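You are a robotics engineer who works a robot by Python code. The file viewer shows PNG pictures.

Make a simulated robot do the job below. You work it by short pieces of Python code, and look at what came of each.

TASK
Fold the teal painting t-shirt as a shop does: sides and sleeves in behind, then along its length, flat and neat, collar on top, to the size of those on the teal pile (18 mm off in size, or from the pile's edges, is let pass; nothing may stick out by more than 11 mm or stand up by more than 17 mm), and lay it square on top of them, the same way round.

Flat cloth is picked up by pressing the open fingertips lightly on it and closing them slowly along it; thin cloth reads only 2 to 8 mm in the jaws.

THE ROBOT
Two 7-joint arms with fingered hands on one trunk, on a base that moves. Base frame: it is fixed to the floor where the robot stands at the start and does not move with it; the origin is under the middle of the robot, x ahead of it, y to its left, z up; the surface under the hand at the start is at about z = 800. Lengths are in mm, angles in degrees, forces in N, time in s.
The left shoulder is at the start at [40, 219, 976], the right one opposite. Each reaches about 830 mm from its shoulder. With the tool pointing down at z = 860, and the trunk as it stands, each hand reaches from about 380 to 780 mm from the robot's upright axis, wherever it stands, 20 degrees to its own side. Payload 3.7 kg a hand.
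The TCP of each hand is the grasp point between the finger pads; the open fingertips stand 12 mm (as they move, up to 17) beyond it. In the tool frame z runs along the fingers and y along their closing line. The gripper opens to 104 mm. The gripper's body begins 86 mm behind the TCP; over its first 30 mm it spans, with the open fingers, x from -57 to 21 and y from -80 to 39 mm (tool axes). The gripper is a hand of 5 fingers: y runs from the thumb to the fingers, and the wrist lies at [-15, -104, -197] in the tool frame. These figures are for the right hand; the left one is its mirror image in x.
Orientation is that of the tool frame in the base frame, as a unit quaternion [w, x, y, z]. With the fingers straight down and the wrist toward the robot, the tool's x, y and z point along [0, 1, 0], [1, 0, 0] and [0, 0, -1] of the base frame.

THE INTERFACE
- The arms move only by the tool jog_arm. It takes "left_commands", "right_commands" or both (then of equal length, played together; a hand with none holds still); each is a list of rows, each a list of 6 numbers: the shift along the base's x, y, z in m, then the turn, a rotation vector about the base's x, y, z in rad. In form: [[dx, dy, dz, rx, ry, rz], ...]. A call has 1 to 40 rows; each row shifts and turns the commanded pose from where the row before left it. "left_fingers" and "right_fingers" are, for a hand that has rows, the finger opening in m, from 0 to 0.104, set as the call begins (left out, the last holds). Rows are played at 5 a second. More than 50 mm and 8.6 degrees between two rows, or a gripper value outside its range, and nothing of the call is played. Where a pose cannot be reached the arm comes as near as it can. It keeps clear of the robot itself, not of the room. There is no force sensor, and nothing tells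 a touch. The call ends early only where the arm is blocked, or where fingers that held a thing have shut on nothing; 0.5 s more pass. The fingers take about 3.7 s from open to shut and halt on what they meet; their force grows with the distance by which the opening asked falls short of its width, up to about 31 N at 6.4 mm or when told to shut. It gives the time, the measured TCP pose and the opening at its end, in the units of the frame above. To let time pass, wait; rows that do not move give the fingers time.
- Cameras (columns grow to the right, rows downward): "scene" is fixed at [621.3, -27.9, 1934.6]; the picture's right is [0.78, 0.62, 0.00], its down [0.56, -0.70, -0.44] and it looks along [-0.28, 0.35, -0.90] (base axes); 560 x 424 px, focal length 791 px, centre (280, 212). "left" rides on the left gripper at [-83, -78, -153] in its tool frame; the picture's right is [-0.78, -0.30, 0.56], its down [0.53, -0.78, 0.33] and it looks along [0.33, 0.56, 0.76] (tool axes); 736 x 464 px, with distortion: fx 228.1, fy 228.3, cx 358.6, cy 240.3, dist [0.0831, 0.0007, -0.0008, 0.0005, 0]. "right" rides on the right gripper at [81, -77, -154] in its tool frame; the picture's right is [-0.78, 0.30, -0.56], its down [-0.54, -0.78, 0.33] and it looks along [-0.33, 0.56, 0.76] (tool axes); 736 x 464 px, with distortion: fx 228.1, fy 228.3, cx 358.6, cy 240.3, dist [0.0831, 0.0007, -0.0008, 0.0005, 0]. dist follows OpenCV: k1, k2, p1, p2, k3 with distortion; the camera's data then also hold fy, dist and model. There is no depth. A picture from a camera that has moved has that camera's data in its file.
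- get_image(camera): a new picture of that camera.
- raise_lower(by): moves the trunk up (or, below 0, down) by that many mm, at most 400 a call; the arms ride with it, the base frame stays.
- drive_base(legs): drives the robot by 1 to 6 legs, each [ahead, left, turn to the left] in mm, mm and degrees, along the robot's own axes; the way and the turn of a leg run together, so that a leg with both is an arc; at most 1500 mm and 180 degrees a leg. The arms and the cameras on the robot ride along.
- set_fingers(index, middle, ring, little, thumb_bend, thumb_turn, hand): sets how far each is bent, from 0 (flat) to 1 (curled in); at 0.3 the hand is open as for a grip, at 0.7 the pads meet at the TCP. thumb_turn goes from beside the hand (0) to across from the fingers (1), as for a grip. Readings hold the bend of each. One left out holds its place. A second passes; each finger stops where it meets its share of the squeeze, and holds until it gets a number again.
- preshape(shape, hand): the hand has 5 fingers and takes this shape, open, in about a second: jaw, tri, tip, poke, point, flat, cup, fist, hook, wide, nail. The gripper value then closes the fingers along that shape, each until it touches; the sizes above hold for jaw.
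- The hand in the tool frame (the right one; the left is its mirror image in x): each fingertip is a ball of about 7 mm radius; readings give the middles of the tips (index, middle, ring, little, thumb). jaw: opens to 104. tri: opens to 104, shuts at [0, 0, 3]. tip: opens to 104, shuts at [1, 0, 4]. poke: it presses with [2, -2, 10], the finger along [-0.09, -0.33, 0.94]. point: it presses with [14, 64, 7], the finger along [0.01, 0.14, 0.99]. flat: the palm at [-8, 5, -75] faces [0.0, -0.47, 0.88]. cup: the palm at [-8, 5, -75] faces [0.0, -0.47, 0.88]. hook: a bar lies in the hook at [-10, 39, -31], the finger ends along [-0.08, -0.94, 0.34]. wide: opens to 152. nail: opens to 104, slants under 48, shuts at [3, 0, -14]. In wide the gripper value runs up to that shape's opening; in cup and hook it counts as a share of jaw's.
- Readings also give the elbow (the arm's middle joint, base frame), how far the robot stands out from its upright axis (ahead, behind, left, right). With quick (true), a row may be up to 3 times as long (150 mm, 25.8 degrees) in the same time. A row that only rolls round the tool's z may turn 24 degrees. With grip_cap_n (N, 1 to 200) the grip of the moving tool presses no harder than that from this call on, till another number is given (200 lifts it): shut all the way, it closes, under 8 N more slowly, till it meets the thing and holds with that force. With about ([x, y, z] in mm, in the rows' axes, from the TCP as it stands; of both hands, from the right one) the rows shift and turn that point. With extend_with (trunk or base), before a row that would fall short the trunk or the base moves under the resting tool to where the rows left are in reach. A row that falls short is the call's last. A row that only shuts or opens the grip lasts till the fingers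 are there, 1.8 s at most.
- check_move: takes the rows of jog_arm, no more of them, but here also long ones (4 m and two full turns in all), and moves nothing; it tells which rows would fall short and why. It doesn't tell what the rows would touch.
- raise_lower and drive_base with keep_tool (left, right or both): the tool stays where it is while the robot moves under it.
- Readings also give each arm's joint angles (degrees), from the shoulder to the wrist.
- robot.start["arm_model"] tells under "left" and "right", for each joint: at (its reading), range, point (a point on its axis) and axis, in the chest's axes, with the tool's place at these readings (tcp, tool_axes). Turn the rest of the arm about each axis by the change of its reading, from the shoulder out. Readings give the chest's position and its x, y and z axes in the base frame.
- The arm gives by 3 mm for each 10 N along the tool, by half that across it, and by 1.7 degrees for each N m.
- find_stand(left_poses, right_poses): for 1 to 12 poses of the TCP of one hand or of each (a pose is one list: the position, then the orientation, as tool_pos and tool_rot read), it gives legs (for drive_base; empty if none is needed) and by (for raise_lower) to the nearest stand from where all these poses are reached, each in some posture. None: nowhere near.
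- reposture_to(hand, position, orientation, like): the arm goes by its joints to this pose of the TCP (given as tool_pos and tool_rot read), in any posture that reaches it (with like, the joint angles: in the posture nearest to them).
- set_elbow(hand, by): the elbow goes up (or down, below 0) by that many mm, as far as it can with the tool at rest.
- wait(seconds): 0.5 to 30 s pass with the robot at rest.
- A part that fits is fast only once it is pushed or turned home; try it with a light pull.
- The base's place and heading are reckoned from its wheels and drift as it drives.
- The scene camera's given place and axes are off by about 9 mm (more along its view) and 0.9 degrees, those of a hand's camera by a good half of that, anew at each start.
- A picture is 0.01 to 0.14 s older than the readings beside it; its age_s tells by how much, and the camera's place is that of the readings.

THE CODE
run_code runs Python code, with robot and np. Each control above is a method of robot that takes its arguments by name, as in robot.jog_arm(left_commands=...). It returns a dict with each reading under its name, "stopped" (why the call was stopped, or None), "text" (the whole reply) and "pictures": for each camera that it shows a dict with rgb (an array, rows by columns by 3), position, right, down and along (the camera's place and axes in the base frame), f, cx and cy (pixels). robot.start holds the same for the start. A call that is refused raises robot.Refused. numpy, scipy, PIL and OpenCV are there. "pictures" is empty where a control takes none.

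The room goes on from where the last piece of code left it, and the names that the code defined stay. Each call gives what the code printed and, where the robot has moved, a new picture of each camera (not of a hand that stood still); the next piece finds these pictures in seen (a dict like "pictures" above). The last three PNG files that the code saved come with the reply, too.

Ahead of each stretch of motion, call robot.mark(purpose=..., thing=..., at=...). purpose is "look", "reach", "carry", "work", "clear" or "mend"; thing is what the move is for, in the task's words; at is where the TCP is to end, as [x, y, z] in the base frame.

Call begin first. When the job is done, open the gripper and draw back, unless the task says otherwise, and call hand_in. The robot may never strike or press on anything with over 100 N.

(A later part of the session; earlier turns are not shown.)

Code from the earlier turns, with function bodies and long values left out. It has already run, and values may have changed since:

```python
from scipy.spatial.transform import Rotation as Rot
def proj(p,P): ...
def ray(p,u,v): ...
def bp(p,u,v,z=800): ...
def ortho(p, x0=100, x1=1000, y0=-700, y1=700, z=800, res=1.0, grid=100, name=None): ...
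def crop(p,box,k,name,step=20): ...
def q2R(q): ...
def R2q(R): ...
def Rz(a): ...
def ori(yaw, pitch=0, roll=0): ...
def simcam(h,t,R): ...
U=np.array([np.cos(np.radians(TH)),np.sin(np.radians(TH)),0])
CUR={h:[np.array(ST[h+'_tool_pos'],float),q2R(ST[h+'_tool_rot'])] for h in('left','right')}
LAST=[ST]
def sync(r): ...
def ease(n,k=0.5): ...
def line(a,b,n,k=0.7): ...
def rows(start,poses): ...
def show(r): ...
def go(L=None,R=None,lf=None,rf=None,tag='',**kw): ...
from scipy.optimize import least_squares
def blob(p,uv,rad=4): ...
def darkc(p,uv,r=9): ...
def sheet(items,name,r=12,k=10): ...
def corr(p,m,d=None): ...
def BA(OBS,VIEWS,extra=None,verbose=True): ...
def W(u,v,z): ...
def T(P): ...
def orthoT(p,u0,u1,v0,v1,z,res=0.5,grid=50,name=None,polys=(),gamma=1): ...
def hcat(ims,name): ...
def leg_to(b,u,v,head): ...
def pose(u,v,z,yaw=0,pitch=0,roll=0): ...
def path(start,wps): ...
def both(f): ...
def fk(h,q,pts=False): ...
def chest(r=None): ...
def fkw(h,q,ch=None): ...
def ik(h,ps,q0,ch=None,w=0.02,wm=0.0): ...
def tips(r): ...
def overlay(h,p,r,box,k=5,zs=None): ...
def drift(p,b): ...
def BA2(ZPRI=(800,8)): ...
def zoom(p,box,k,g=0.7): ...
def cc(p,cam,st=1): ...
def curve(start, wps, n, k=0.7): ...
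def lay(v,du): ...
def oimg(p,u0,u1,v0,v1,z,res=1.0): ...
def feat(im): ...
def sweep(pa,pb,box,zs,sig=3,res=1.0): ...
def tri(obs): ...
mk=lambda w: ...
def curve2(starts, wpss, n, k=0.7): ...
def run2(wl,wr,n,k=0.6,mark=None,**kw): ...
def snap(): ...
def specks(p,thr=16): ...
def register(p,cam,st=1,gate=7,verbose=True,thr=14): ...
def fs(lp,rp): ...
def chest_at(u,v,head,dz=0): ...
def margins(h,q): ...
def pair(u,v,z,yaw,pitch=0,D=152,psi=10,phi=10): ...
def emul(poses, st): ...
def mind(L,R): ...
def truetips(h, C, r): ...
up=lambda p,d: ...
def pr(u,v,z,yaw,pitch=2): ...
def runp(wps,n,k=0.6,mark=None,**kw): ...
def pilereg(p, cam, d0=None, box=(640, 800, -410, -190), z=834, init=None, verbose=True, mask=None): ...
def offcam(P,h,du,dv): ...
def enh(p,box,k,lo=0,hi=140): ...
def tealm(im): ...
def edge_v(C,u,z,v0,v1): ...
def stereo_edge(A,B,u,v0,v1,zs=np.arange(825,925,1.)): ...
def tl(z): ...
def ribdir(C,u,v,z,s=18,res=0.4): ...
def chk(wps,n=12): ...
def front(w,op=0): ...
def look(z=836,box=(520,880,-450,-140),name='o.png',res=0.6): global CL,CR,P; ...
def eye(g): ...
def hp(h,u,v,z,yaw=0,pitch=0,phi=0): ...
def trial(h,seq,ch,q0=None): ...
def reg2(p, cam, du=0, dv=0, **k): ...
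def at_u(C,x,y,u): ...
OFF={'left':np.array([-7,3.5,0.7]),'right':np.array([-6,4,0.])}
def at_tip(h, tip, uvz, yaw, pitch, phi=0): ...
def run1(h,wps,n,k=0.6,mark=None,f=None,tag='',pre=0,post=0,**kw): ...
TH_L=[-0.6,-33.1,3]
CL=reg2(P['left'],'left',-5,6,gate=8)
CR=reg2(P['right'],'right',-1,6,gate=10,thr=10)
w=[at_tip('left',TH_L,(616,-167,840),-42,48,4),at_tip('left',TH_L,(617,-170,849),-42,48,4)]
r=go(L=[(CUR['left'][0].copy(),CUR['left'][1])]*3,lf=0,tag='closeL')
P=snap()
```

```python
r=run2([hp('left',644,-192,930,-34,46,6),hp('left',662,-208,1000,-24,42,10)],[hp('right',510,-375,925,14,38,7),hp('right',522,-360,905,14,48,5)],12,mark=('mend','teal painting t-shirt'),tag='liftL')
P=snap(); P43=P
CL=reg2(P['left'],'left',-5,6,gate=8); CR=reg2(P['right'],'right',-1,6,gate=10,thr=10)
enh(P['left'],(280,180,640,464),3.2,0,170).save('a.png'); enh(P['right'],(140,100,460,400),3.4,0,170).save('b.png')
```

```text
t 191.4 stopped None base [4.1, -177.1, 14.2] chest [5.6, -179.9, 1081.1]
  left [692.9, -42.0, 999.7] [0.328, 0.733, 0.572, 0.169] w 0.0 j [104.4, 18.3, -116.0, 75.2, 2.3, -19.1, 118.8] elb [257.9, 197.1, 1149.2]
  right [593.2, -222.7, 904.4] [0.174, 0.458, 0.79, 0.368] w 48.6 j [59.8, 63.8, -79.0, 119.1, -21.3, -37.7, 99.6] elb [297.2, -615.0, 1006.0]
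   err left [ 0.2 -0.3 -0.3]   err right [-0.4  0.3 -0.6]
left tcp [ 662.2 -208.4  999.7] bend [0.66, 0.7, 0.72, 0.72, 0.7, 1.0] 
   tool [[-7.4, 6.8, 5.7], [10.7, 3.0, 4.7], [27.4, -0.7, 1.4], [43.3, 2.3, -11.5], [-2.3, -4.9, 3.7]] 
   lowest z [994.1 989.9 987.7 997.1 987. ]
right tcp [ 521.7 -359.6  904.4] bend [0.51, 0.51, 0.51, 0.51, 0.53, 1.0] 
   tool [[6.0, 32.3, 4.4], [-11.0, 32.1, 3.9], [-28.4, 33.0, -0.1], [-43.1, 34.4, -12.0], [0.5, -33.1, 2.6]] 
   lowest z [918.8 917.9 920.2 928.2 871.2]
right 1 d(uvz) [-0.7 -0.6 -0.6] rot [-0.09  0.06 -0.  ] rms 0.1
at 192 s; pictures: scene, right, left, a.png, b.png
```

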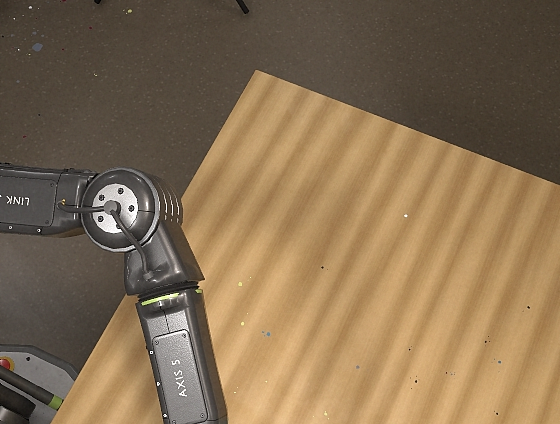

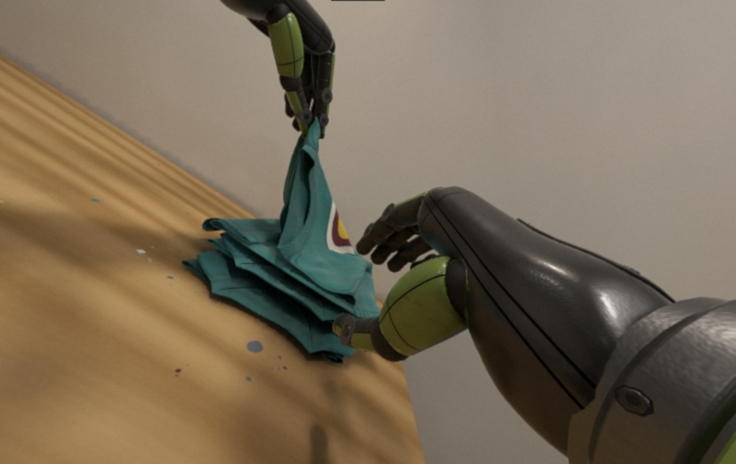

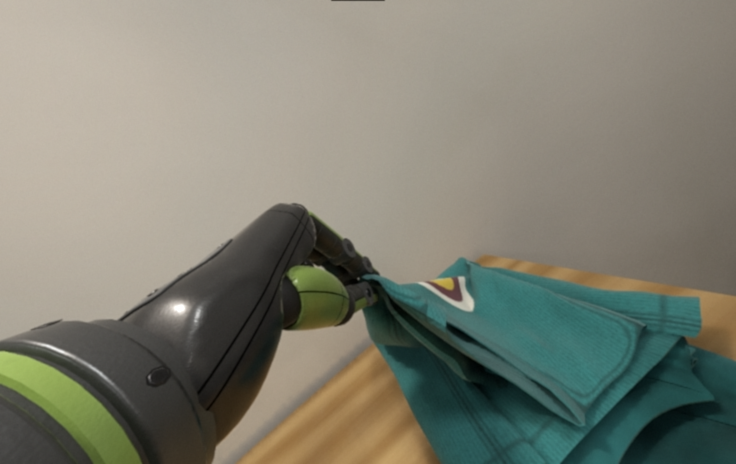

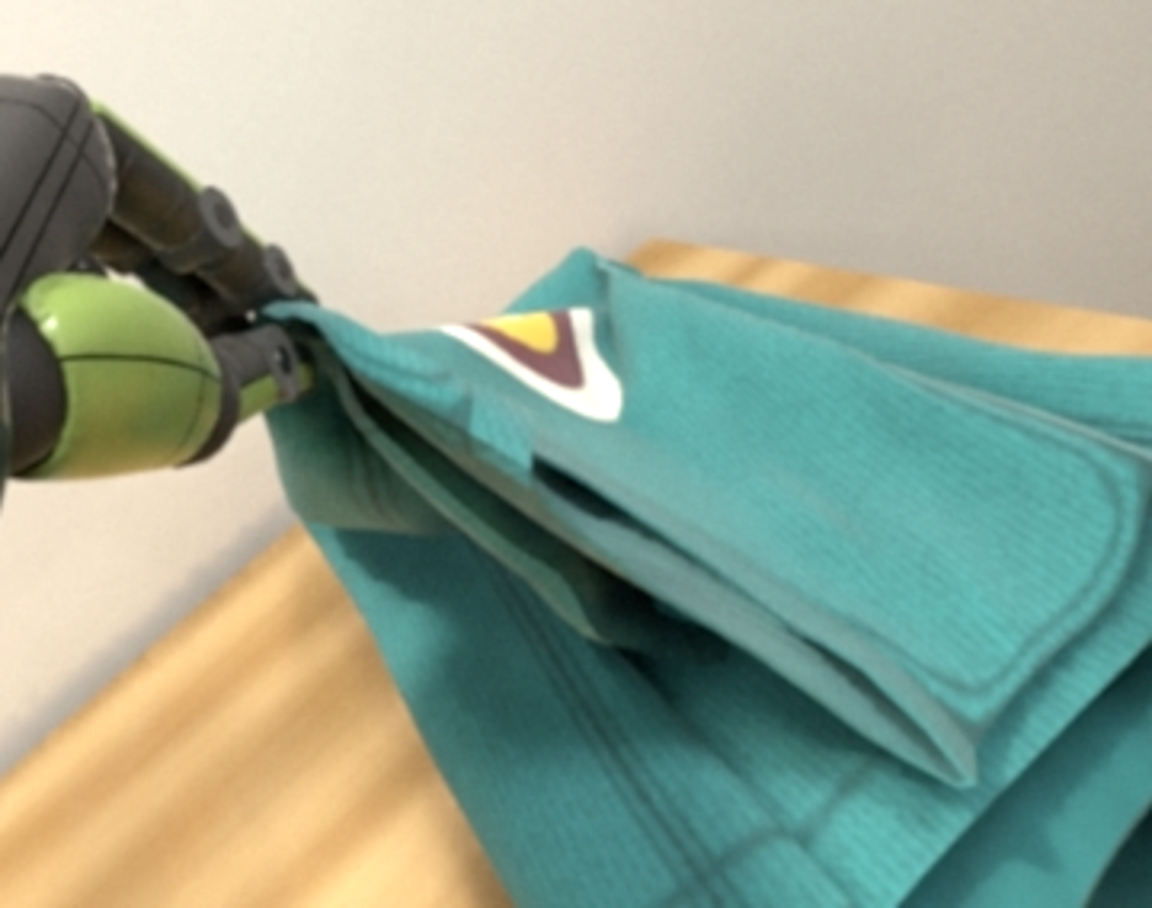

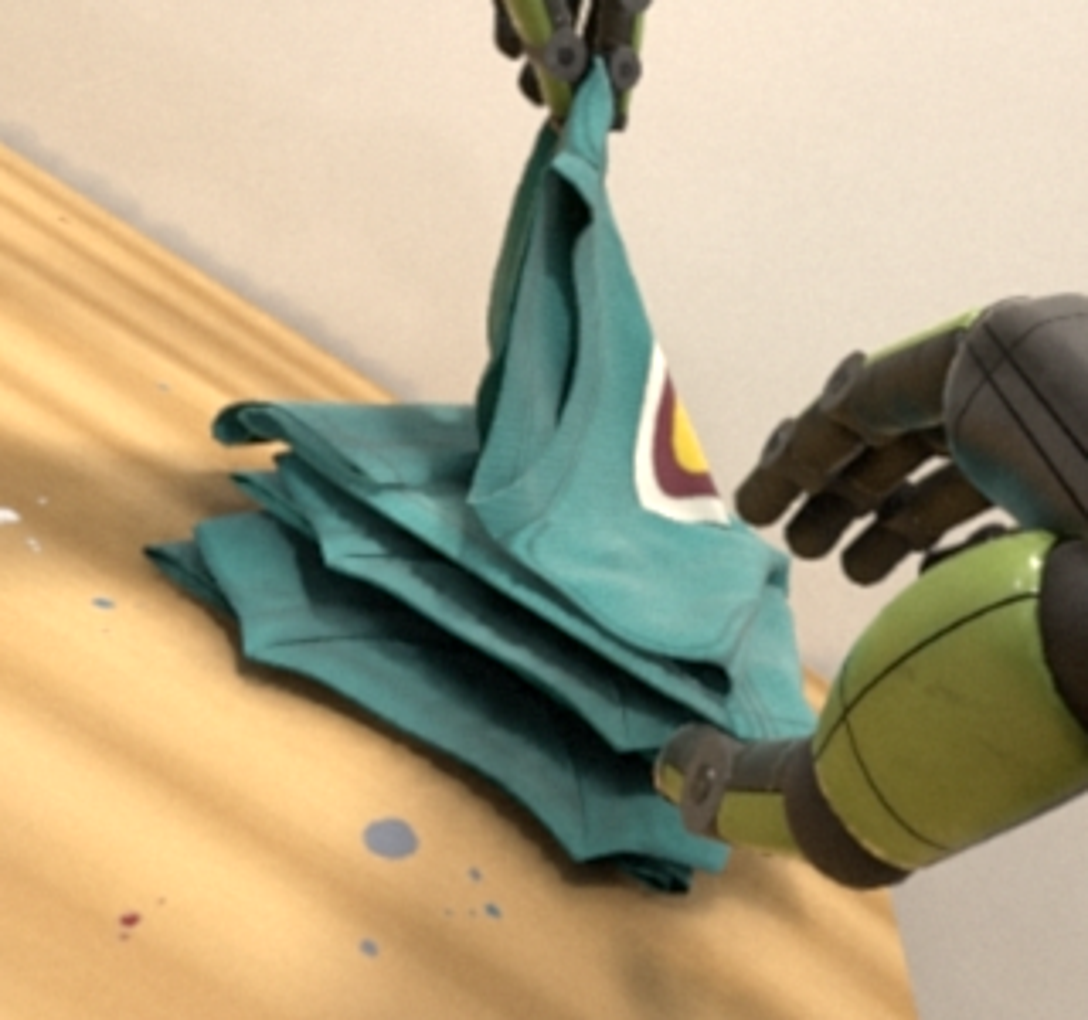

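```python
for nm,a,b in (('R ear',(581.6,424.7),(278,247)),('R corner',(647,325),(354.7,295.6)),('L ear',(446,324),(303,146)),('hem R',(701,334),(380,316))):
    print(nm,tri([(CL,a),(CR,b)]))
crop({'rgb':np.array(enh(P['left'],(0,0,736,464),1,0,170))},(520,270,736,464),5,'a.png',10)
crop({'rgb':np.array(enh(P['right'],(0,0,736,464),1,0,140))},(240,200,390,340),7,'b.png',10)
print(np.array([T(x) for x in truetips('right',CR,LAST[0])]).round(1))
```

```text
R ear (array([ 583.9, -270.8,  867.4]), [array([-0.9, -6.4]), array([-3.4,  0.1])])
R corner (array([ 596.8, -371.8,  863.5]), [array([ 0.1, -3.1]), array([-2. ,  0.4])])
L ear (array([ 602.3, -232.8,  971.1]), [array([ 1. , -6.9]), array([-4.1,  0. ])])
hem R (array([ 582.5, -397. ,  857.6]), [array([  4.6, -16.7]), array([-11.5,   1.6])])
[[ 517.4 -356.6  903.6]
 [ 539.8 -344.7  924.9]
 [ 544.4 -361.1  924. ]
 [ 547.3 -378.6  926.3]
 [ 544.3 -395.4  934.4]
 [ 497.4 -360.6  877.4]]
at 192 s; pictures: a.png, b.png
```

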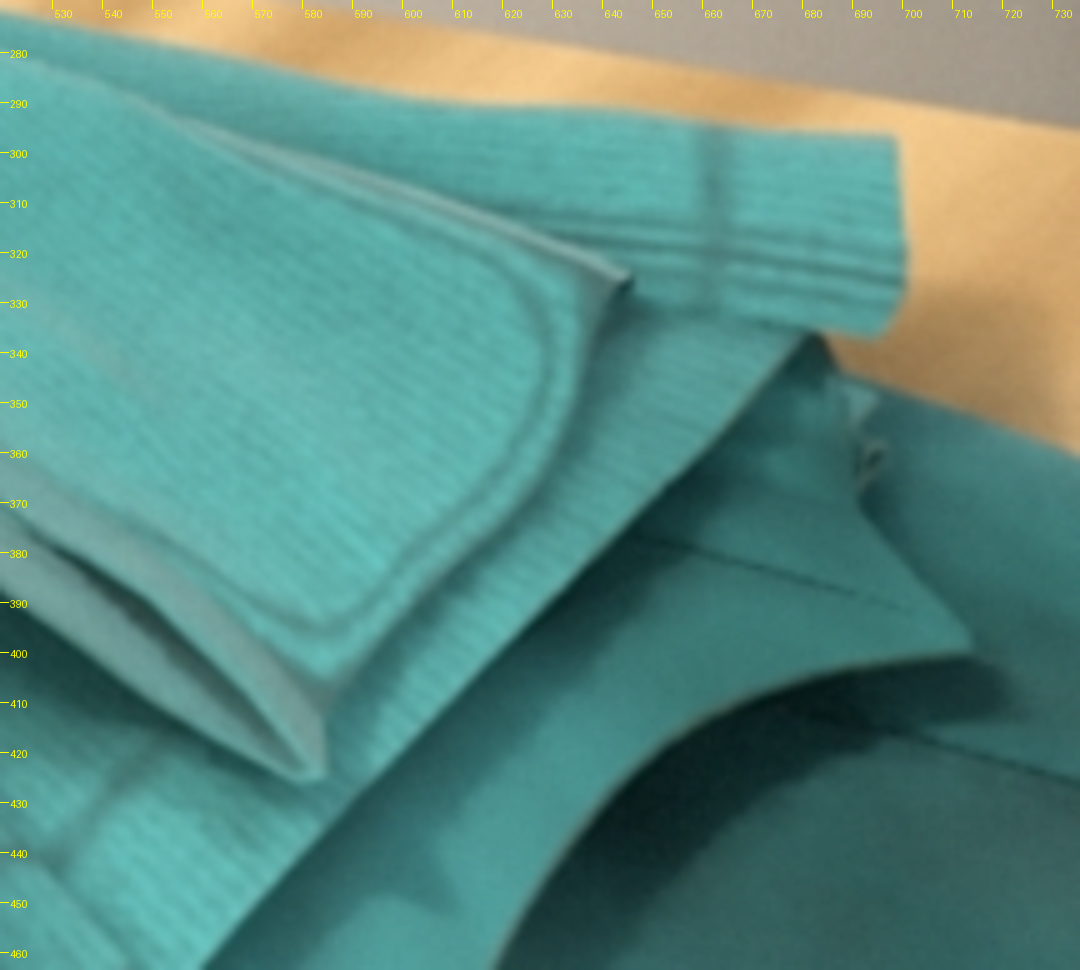

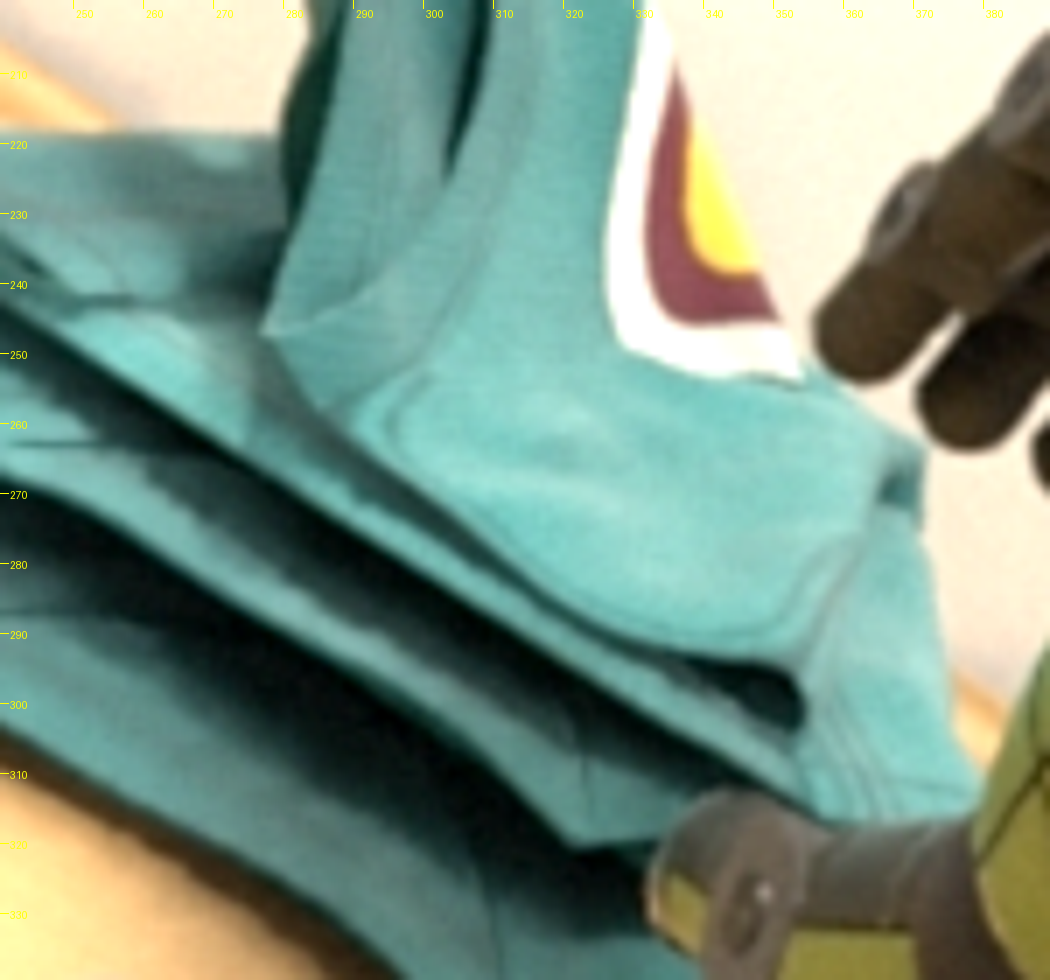

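```python
OFF['right']=np.array([-4,3,-0.5]); TH_R=[0.5,-33.1,2.6]
wr=at_tip('right',TH_R,(556,-282,872),14,48,28); print(T(wr[0]))
r=run2([hp('left',655,-228,1032,-26,42,10)],[wr],10,mark=('mend','teal painting t-shirt'),tag='pregripR')
P=snap(); P44=P
CL=reg2(P['left'],'left',-5,6,gate=8); CR=reg2(P['right'],'right',-1,6,gate=10,thr=10)
enh(P['left'],(400,240,736,464),3.6,0,170).save('a.png'); enh(P['right'],(240,130,480,380),4,0,150).save('b.png')
```

```text
[ 580.4063507 -281.6251081  898.4771237]
t 194.0 stopped None base [4.1, -177.2, 14.2] chest [6.0, -179.8, 1081.1]
  left [691.4, -63.2, 1031.9] [0.328, 0.744, 0.56, 0.162] w 0.0 j [109.6, 15.6, -118.5, 74.3, 8.7, -16.3, 117.6] elb [257.0, 182.0, 1177.2]
  right [631.0, -133.0, 897.9] [0.012, 0.373, 0.809, 0.453] w 48.6 j [52.6, 47.5, -64.7, 95.1, -28.3, -6.8, 112.4] elb [329.8, -550.9, 950.0]
   err left [ 0.7 -0.4 -0.1]   err right [-0.3 -0.2 -0.6]
left tcp [ 655.6 -228.6 1031.9] bend [0.66, 0.7, 0.72, 0.72, 0.7, 1.0] 
   tool [[-7.4, 6.8, 5.7], [10.7, 3.0, 4.7], [27.4, -0.7, 1.4], [43.3, 2.3, -11.5], [-2.3, -4.9, 3.7]] 
   lowest z [1026.2 1022.1 1019.9 1029.4 1019.2]
right tcp [ 580.1 -281.7  897.9] bend [0.51, 0.51, 0.51, 0.51, 0.53, 1.0] 
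   tool [[6.0, 32.3, 4.4], [-11.0, 32.1, 3.9], [-28.4, 33.0, -0.1], [-43.1, 34.4, -12.0], [0.5, -33.1, 2.6]] 
   lowest z [914.2 908.9 906.4 909.8 864.9]
right 8 d(uvz) [-2.7 -0.  -0.3] rot [ 0.09 -0.01  0.03] rms 0.71
at 195 s; pictures: scene, right, left, a.png, b.png
```

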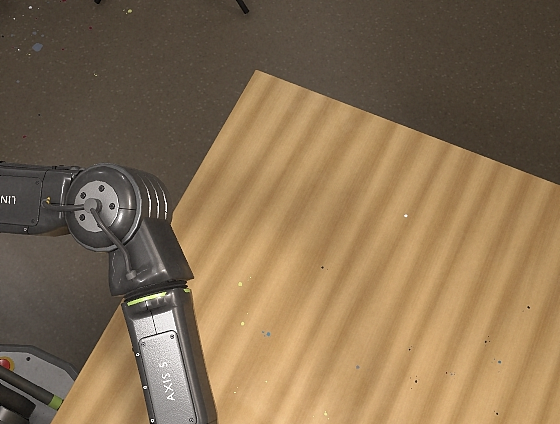

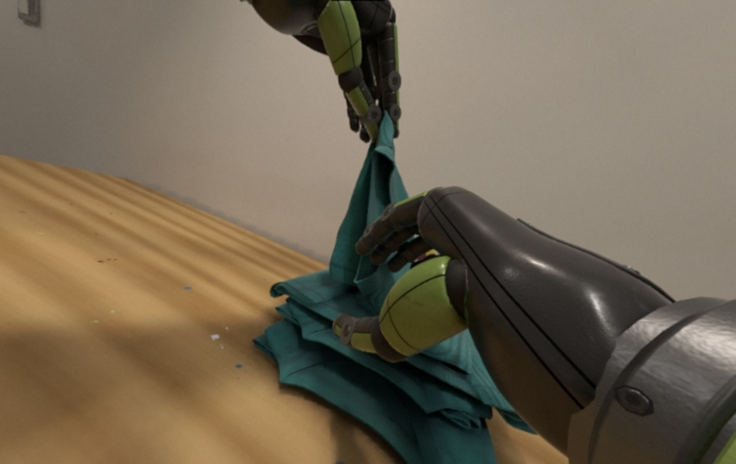

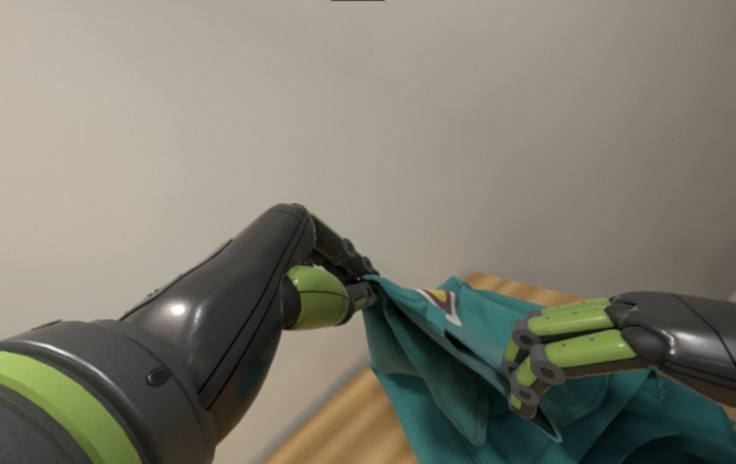

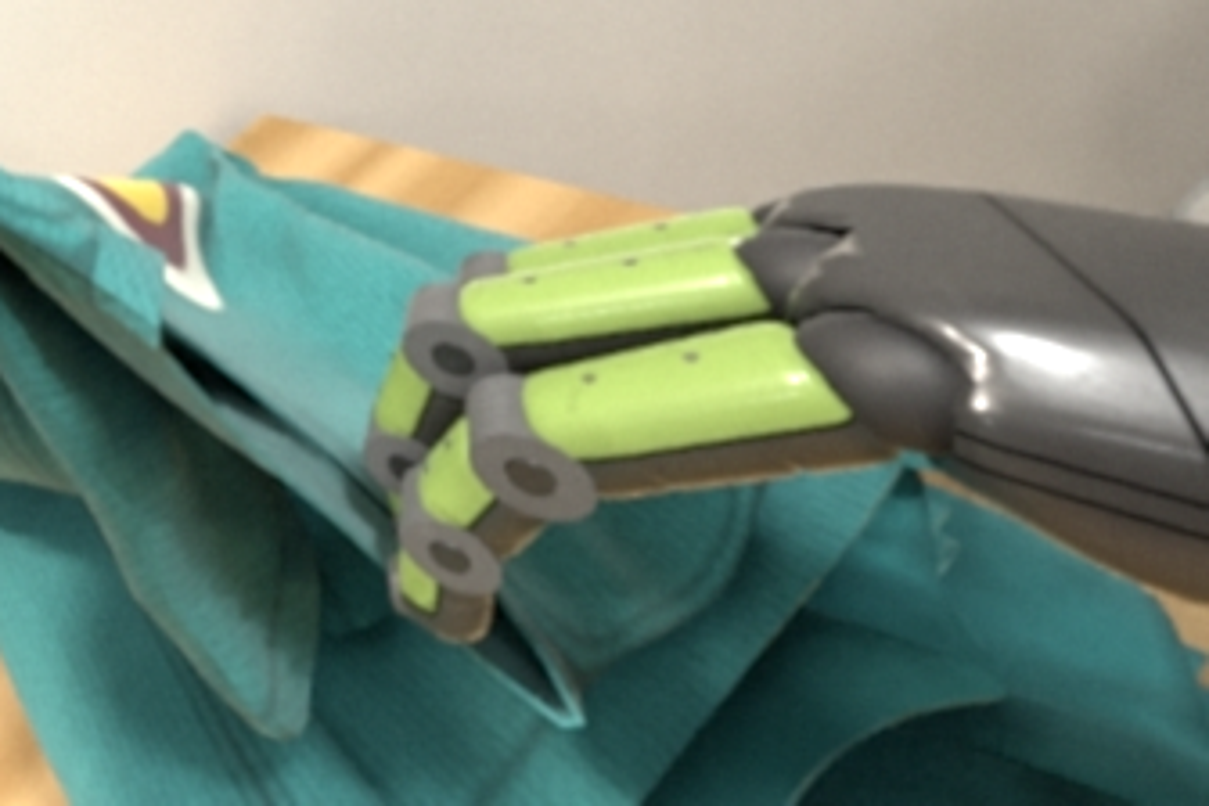

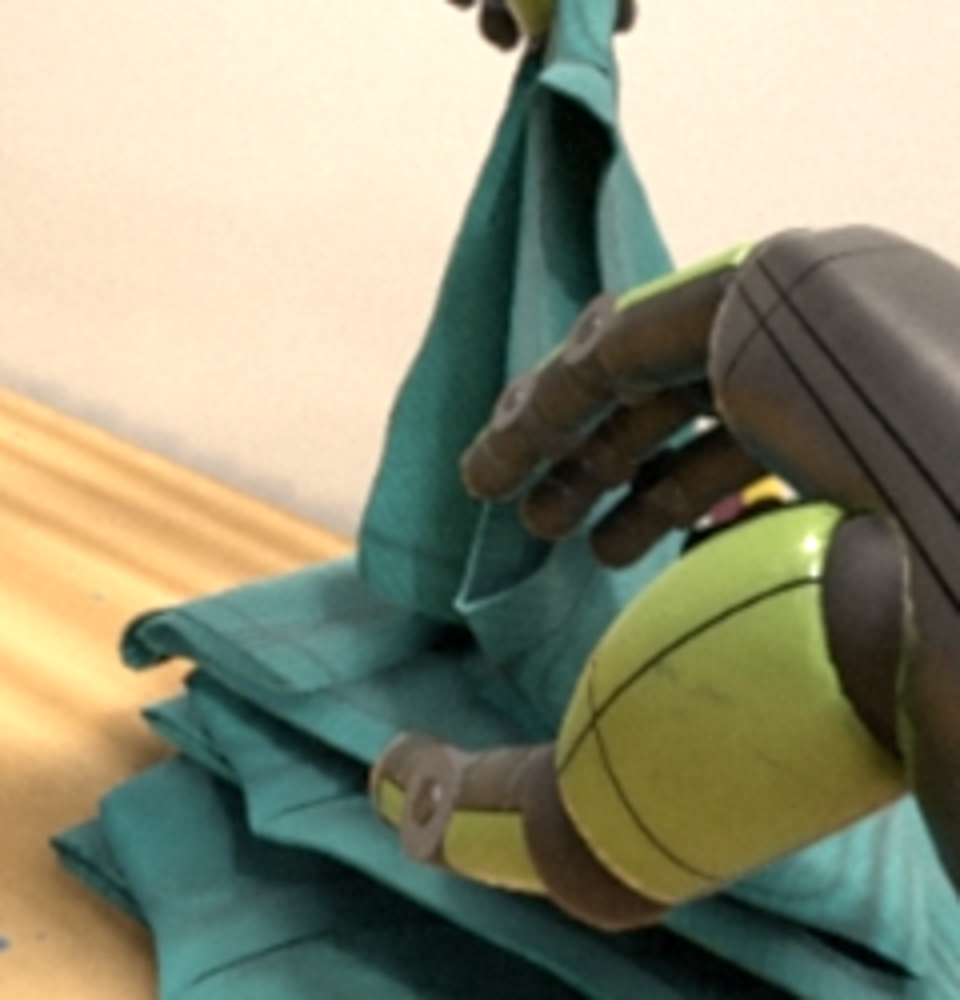

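```python
Ft=truetips('right',CR,LAST[0]); print(np.array([T(x) for x in Ft]).round(1))
print(proj(CL,Ft[1]),proj(CR,Ft[1]),proj(CR,Ft[5]))
# static points seen from the left camera
print('top pile earR',tri([(CL,(678,434)),(CR,(240+640/4,130+1010/4))]))
d=least_squares(lambda d:np.r_[proj(corr(CL,np.zeros(6),np.r_[d,0,0,0]),Ft[1])-(525,409.4),d*0.02],np.zeros(3)).x; print(T(d))
CL2_=corr(CL,np.zeros(6),np.r_[d,0,0,0])
print('R ear',tri([(CL2_,(559.7,440.6)),(CR,(355,281))]))
# epipolar guide for edge points
for xy in [(362,293),(370,305),(377,315)]:
    dd=ray(CR,*xy); print(xy,[(T(CR['position']+t*dd).round().tolist(),proj(CL2_,CR['position']+t*dd).round().tolist()) for t in(200,210,220,230)])
crop({'rgb':np.array(enh(P['left'],(0,0,736,464),1,0,100))},(510,360,650,464),8,'a.png',10)
crop({'rgb':np.array(enh(P['right'],(0,0,736,464),1,0,110))},(320,240,420,340),9,'b.png',10)
```

```text
[[ 574.  -278.   897.8]
 [ 594.1 -265.7  921.1]
 [ 603.  -279.1  915.8]
 [ 611.1 -294.9  913.3]
 [ 613.8 -313.4  916.6]
 [ 553.6 -281.2  871.8]]
[513.78425511 393.44258666] [360.88213819 245.89066342] [342.12764156 322.51187612]
top pile earR (array([ 560.5, -333.3,  851.8]), [array([2.1, 7.7]), array([ 5.9, -1.5])])
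[ 7.02773103 -2.60210158  5.02391794]
R ear (array([ 587.5, -272.6,  892.4]), [array([0.2, 1.2]), array([ 0.7, -0.1])])
(362, 293) [([589.0, -281.0, 884.0], [568.0, 439.0]), ([599.0, -279.0, 881.0], [552.0, 432.0]), ([608.0, -277.0, 877.0], [538.0, 426.0]), ([617.0, -275.0, 874.0], [526.0, 420.0])]
(370, 305) [([589.0, -290.0, 878.0], [581.0, 437.0]), ([598.0, -289.0, 874.0], [566.0, 430.0]), ([607.0, -288.0, 870.0], [552.0, 423.0]), ([616.0, -286.0, 867.0], [539.0, 418.0])]
(377, 315) [([588.0, -299.0, 873.0], [593.0, 434.0]), ([597.0, -298.0, 869.0], [577.0, 428.0]), ([606.0, -297.0, 865.0], [563.0, 421.0]), ([615.0, -296.0, 861.0], [550.0, 416.0])]
at 195 s; pictures: a.png, b.png
```

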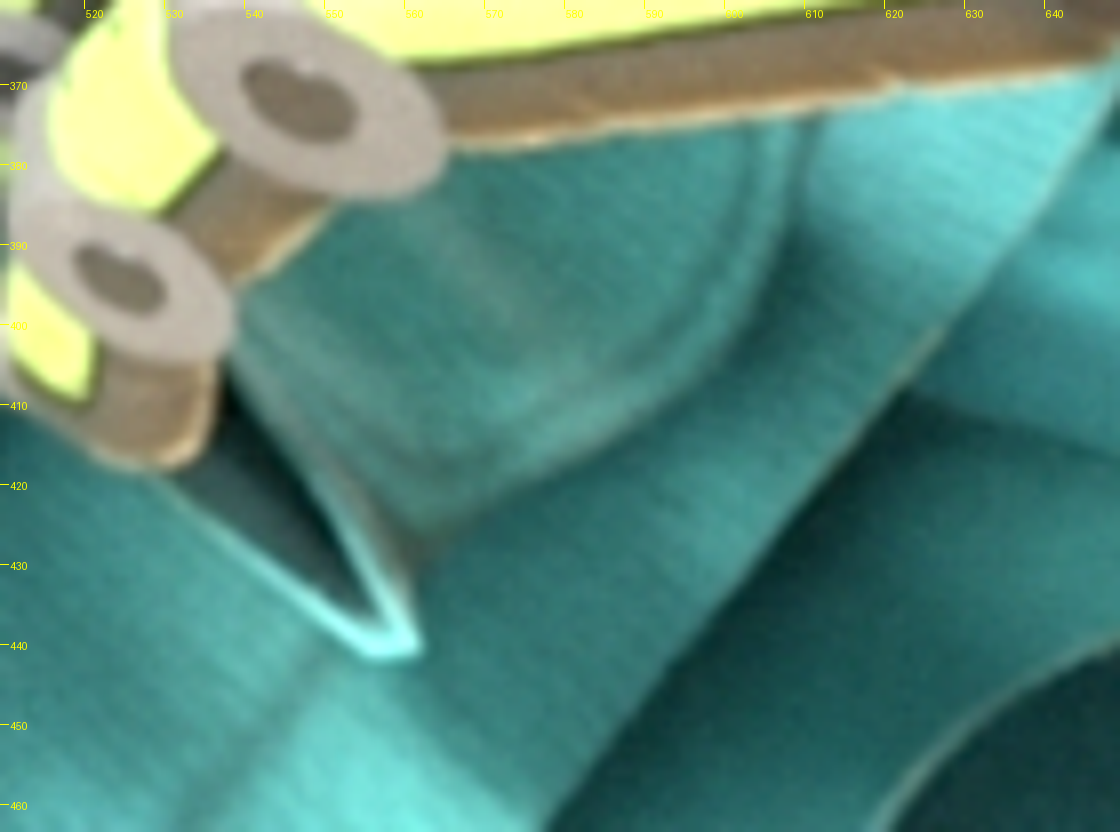

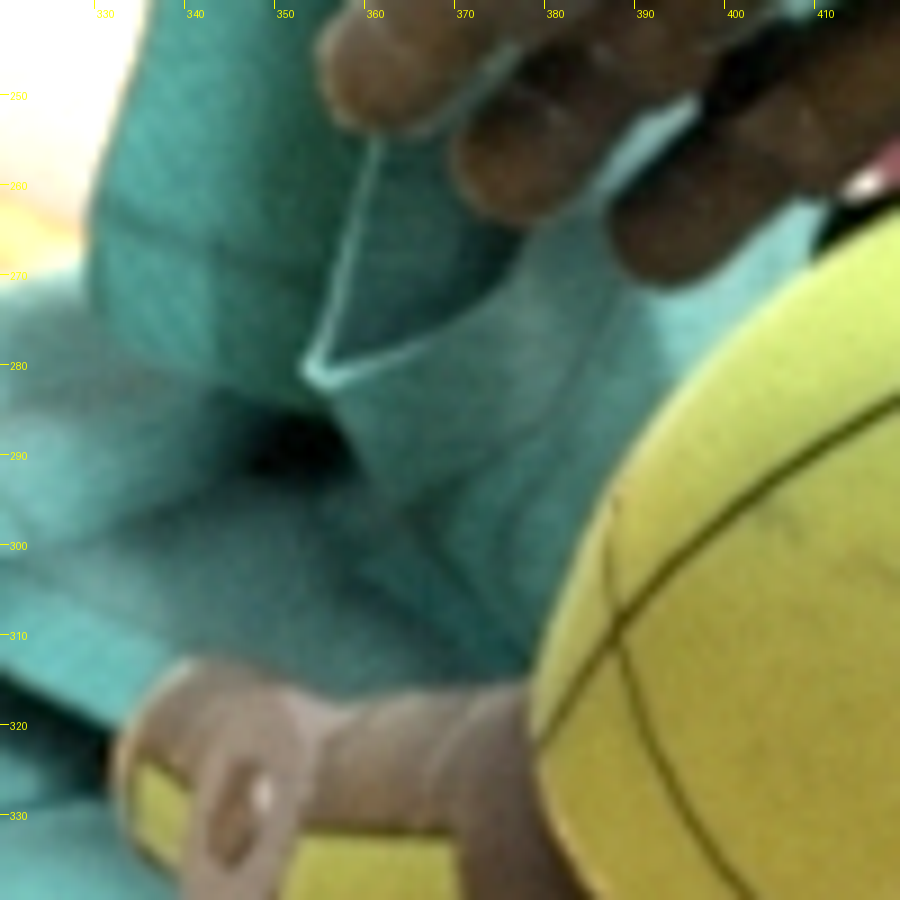

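```python
def hq(h,u,v,z,yaw=0,pitch=0,phi=0,roll=0,true=True):
    p,Rm=hp(h,*(np.array([u,v,z],float)-(OFF[h] if true else 0)),yaw,pitch,phi)
    return (p,Rot.from_rotvec(np.radians(roll)*U).as_matrix()@Rm)
OFF['right']=np.array([-6,3.5,0.])
wr=[hq('right',585,-292,890,10,48,10,32),hq('right',625,-288,882,8,48,4,38)]
wl=[hp('left',655,-229,1041,-26,42,10),hp('left',655,-230,1047,-26,42,10)]
for p_,Rm in wr: print([T(p_+Rm@np.array(x)).round().tolist() for x in([0,-33,3],[6,32,4],[-43,34,-12],[-43,8,-12],[-28,5,0],[-15,-104,-197],[-57,-80,-86],[-57,39,-86])])
r=run2(wl,wr,10,mark=('mend','teal painting t-shirt'),tag='scoopR')
P=snap(); P45=P
enh(P['left'],(440,280,700,464),4.4,0,150).save('a.png'); enh(P['right'],(260,160,460,380),4.4,0,130).save('b.png')
```

```text
[[571.0, -284.0, 866.0], [613.0, -298.0, 914.0], [618.0, -345.0, 893.0], [601.0, -337.0, 875.0], [603.0, -318.0, 877.0], [391.0, -395.0, 888.0], [496.0, -366.0, 835.0], [574.0, -401.0, 917.0]]
[[611.0, -277.0, 860.0], [654.0, -297.0, 905.0], [653.0, -343.0, 881.0], [636.0, -333.0, 865.0], [640.0, -314.0, 867.0], [422.0, -370.0, 888.0], [527.0, -350.0, 830.0], [605.0, -396.0, 907.0]]
Traceback (most recent call last):
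  File "code121", line 8, in <module>
    r=run2(wl,wr,10,mark=('mend','teal painting t-shirt'),tag='scoopR')
  File "code43", line 19, in run2
    r=go(L,R,**kw); tips(r); return r
  File "code5", line 32, in go
    r=robot.jog_arm(**kw)
Refused: row 3 steps farther than a row can; nothing moved
at 195 s; pictures: scene
```

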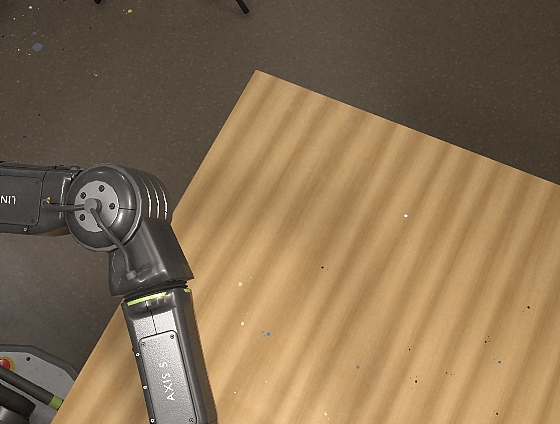

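```python
r=run2(wl,wr,16,mark=('mend','teal painting t-shirt'),tag='scoopR')
P=snap(); P45=P
enh(P['left'],(440,280,700,464),4.4,0,150).save('a.png'); enh(P['right'],(260,160,460,380),4.4,0,130).save('b.png')
```

```text
t 198.0 stopped None base [4.1, -177.2, 14.2] chest [5.8, -179.5, 1081.6]
  left [690.4, -64.7, 1046.6] [0.328, 0.744, 0.56, 0.162] w 0.0 j [112.0, 15.0, -119.8, 74.3, 11.4, -15.7, 117.3] elb [254.9, 178.2, 1190.0]
  right [683.4, -129.8, 882.4] [-0.028, 0.561, 0.628, 0.539] w 48.6 j [38.0, 30.9, -47.3, 89.3, -37.7, -27.2, 122.2] elb [310.0, -482.9, 870.0]
   err left [-0.8  0.  -0.4]   err right [0.6 0.4 0.4]
left tcp [ 654.2 -229.8 1046.6] bend [0.66, 0.7, 0.72, 0.72, 0.7, 1.0] 
   tool [[-7.4, 6.8, 5.7], [10.7, 3.0, 4.7], [27.4, -0.7, 1.4], [43.3, 2.3, -11.5], [-2.3, -4.9, 3.7]] 
   lowest z [1040.9 1036.8 1034.6 1044.1 1033.9]
right tcp [ 631.7 -291.3  882.4] bend [0.51, 0.51, 0.51, 0.51, 0.53, 1.0] 
   tool [[6.0, 32.3, 4.4], [-11.0, 32.1, 3.9], [-28.4, 33.0, -0.1], [-43.1, 34.4, -12.0], [0.5, -33.1, 2.6]] 
   lowest z [898.2 887.4 878.6 875.  853.3]
at 198 s; pictures: scene, right, left, a.png, b.png
```

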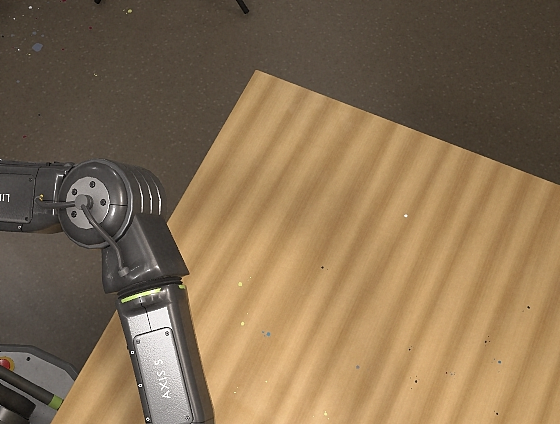

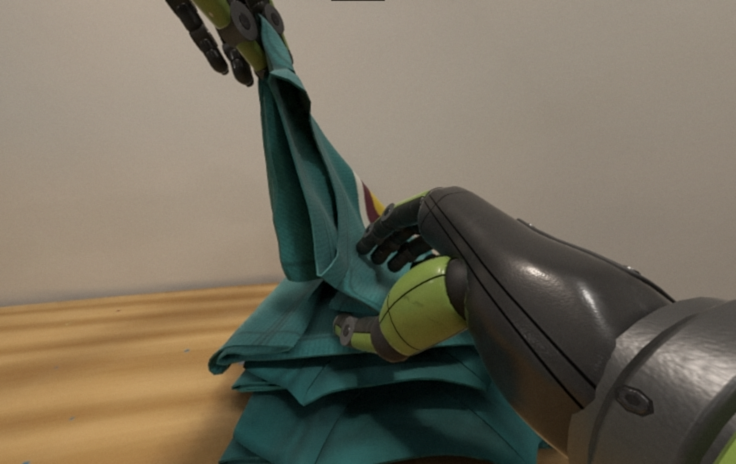

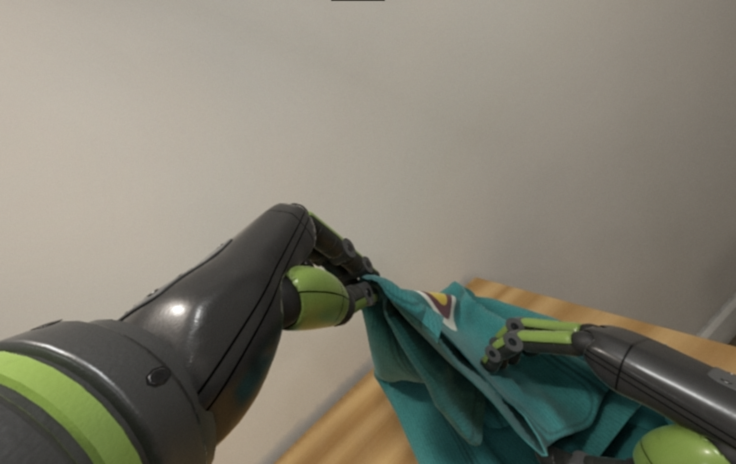

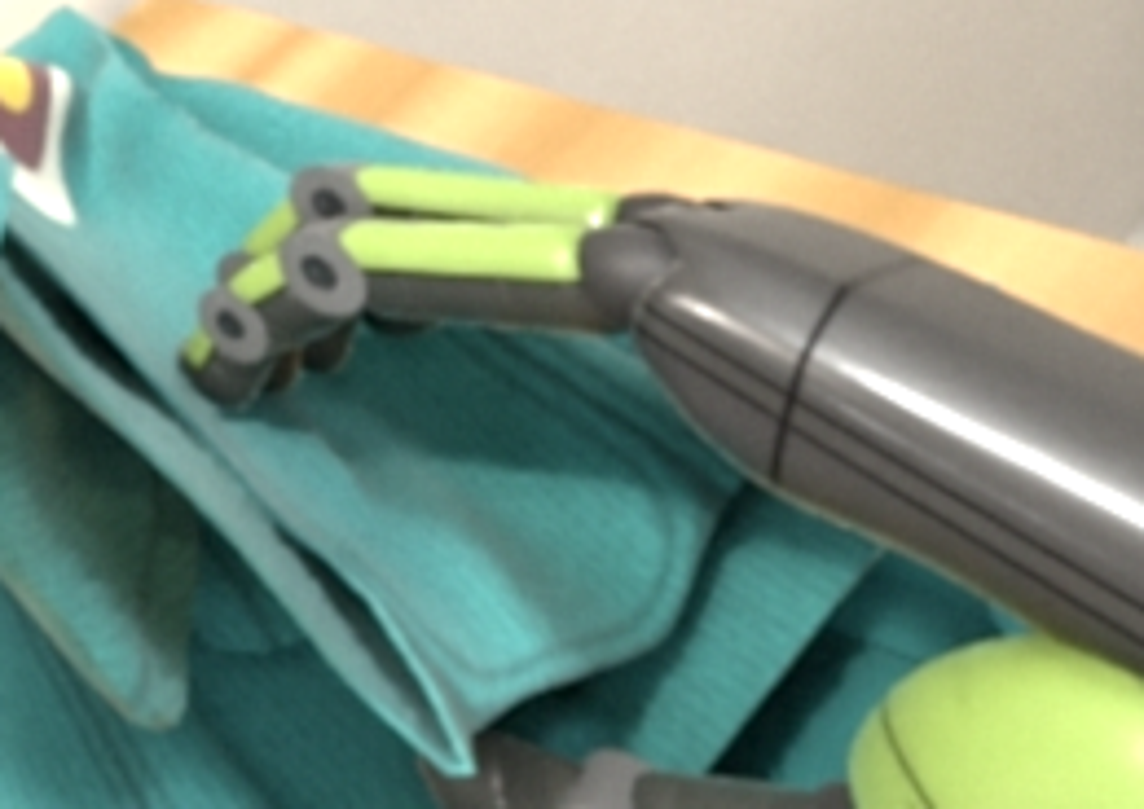

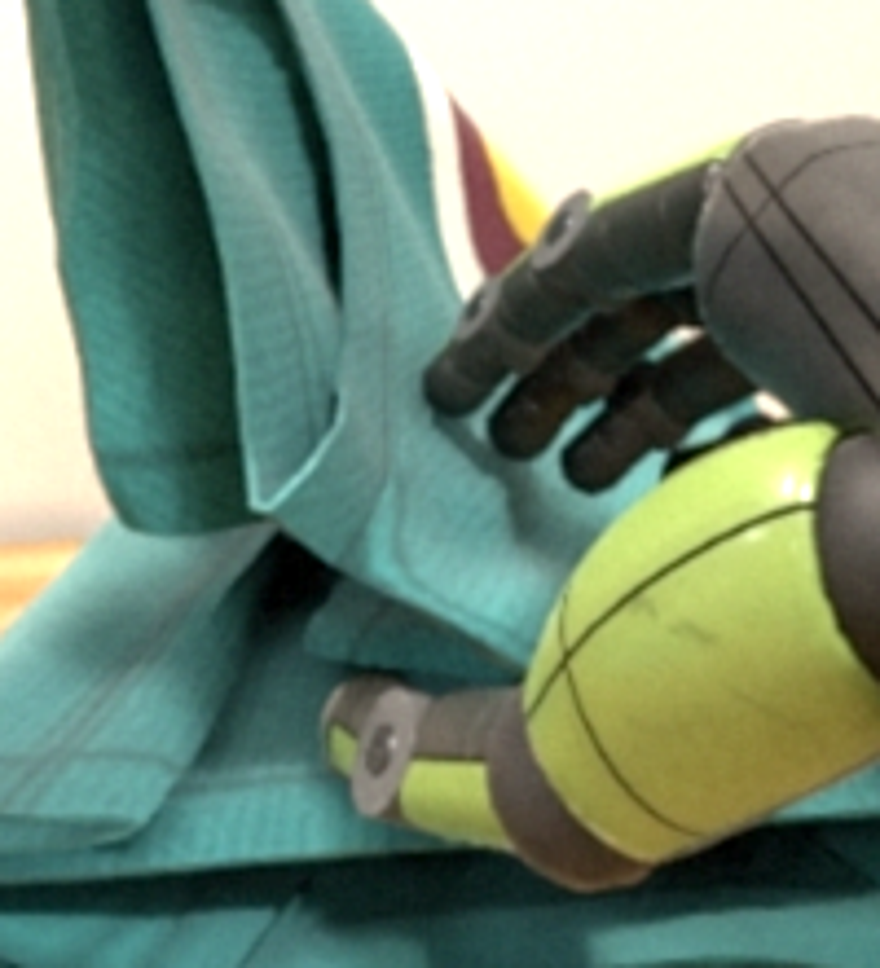

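```python
CL=reg2(P['left'],'left',-5,6,gate=8); CR=reg2(P['right'],'right',-4,6,gate=8,thr=10)
Ft=truetips('right',CR,LAST[0]); print(np.array([T(x) for x in Ft]).round(1))
d=least_squares(lambda d:np.r_[proj(corr(CL,np.zeros(6),np.r_[d,0,0,0]),Ft[1])-(490,364),proj(corr(CL,np.zeros(6),np.r_[d,0,0,0]),Ft[5])-(545,457),d*0.02],np.zeros(3)).x; print(T(d))
CL2_=corr(CL,np.zeros(6),np.r_[d,0,0,0])
print('ear',tri([(CL2_,(545,455)),(CR,(320,276))]))
print('base',tri([(CL2_,(551,442.5)),(CR,(337,289.5))]))
print('edge2',tri([(CL2_,(576,432)),(CR,(360,301))]))
print('tcp px',proj(CR,Ft[0]),proj(CL2_,Ft[0]))
```

```text
right 1 d(uvz) [1.  0.3 0.5] rot [ 0.06 -0.04 -0.04] rms 0.07
[[ 626.4 -287.6  883.1]
 [ 649.8 -293.2  906. ]
 [ 652.5 -306.   895.2]
 [ 653.6 -321.5  886.3]
 [ 648.7 -339.5  882.7]
 [ 606.3 -273.1  861. ]]
[ 1.16213966 -1.87122389  9.12398165]
ear (array([ 587.3, -263. ,  901.9]), [array([ 0.1, -0.6]), array([-0.6,  0.3])])
base (array([ 593.1, -273.9,  891.2]), [array([-0.3,  2.8]), array([ 2.5, -1.5])])
edge2 (array([ 588.4, -290.6,  885.9]), [array([-1. ,  7.9]), array([ 7.1, -4.7])])
tcp px [358.47567227 280.2654166 ] [519.263229   403.54577888]
at 198 s; pictures: none, as the robot has not moved
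```

```python
w=hq('right',623,-290,883,8,48,4,38)
r=run1('right',[w],3,mark=('mend','teal painting t-shirt'),f=0,tag='closeR',post=8)
P=snap(); P46=P
enh(P['left'],(440,280,700,464),4.4,0,150).save('a.png'); enh(P['right'],(260,160,460,380),4.4,0,130).save('b.png')
```

```text
t 203.2 stopped None base [4.1, -177.2, 14.2] chest [5.8, -179.6, 1081.6]
  left [690.4, -64.7, 1046.6] [0.328, 0.744, 0.56, 0.162] w 0.0 j [112.0, 15.0, -119.8, 74.3, 11.3, -15.7, 117.3] elb [254.9, 178.2, 1190.0]
  right [681.0, -132.5, 882.2] [-0.027, 0.561, 0.628, 0.539] w 0.0 j [37.6, 31.5, -47.2, 90.0, -37.5, -27.3, 122.1] elb [308.2, -486.1, 869.9]
   err left [-0.8  0.  -0.4]   err right [-0.3  0.1 -0.8]
left tcp [ 654.2 -229.8 1046.6] bend [0.66, 0.7, 0.72, 0.72, 0.7, 1.0] 
   tool [[-7.4, 6.8, 5.7], [10.7, 3.0, 4.7], [27.4, -0.7, 1.4], [43.3, 2.3, -11.5], [-2.3, -4.9, 3.7]] 
   lowest z [1040.9 1036.8 1034.6 1044.1 1033.9]
right tcp [ 628.7 -293.3  882.2] bend [0.67, 0.71, 0.72, 0.71, 0.7, 1.0] 
   tool [[6.0, 6.8, 5.6], [-11.0, 1.9, 4.0], [-28.3, -0.4, -0.8], [-43.3, 2.1, -12.2], [0.1, -3.0, 3.8]] 
   lowest z [881.1 867.7 857.2 854.  871.7]
at 203 s; pictures: scene, right, a.png, b.png
```

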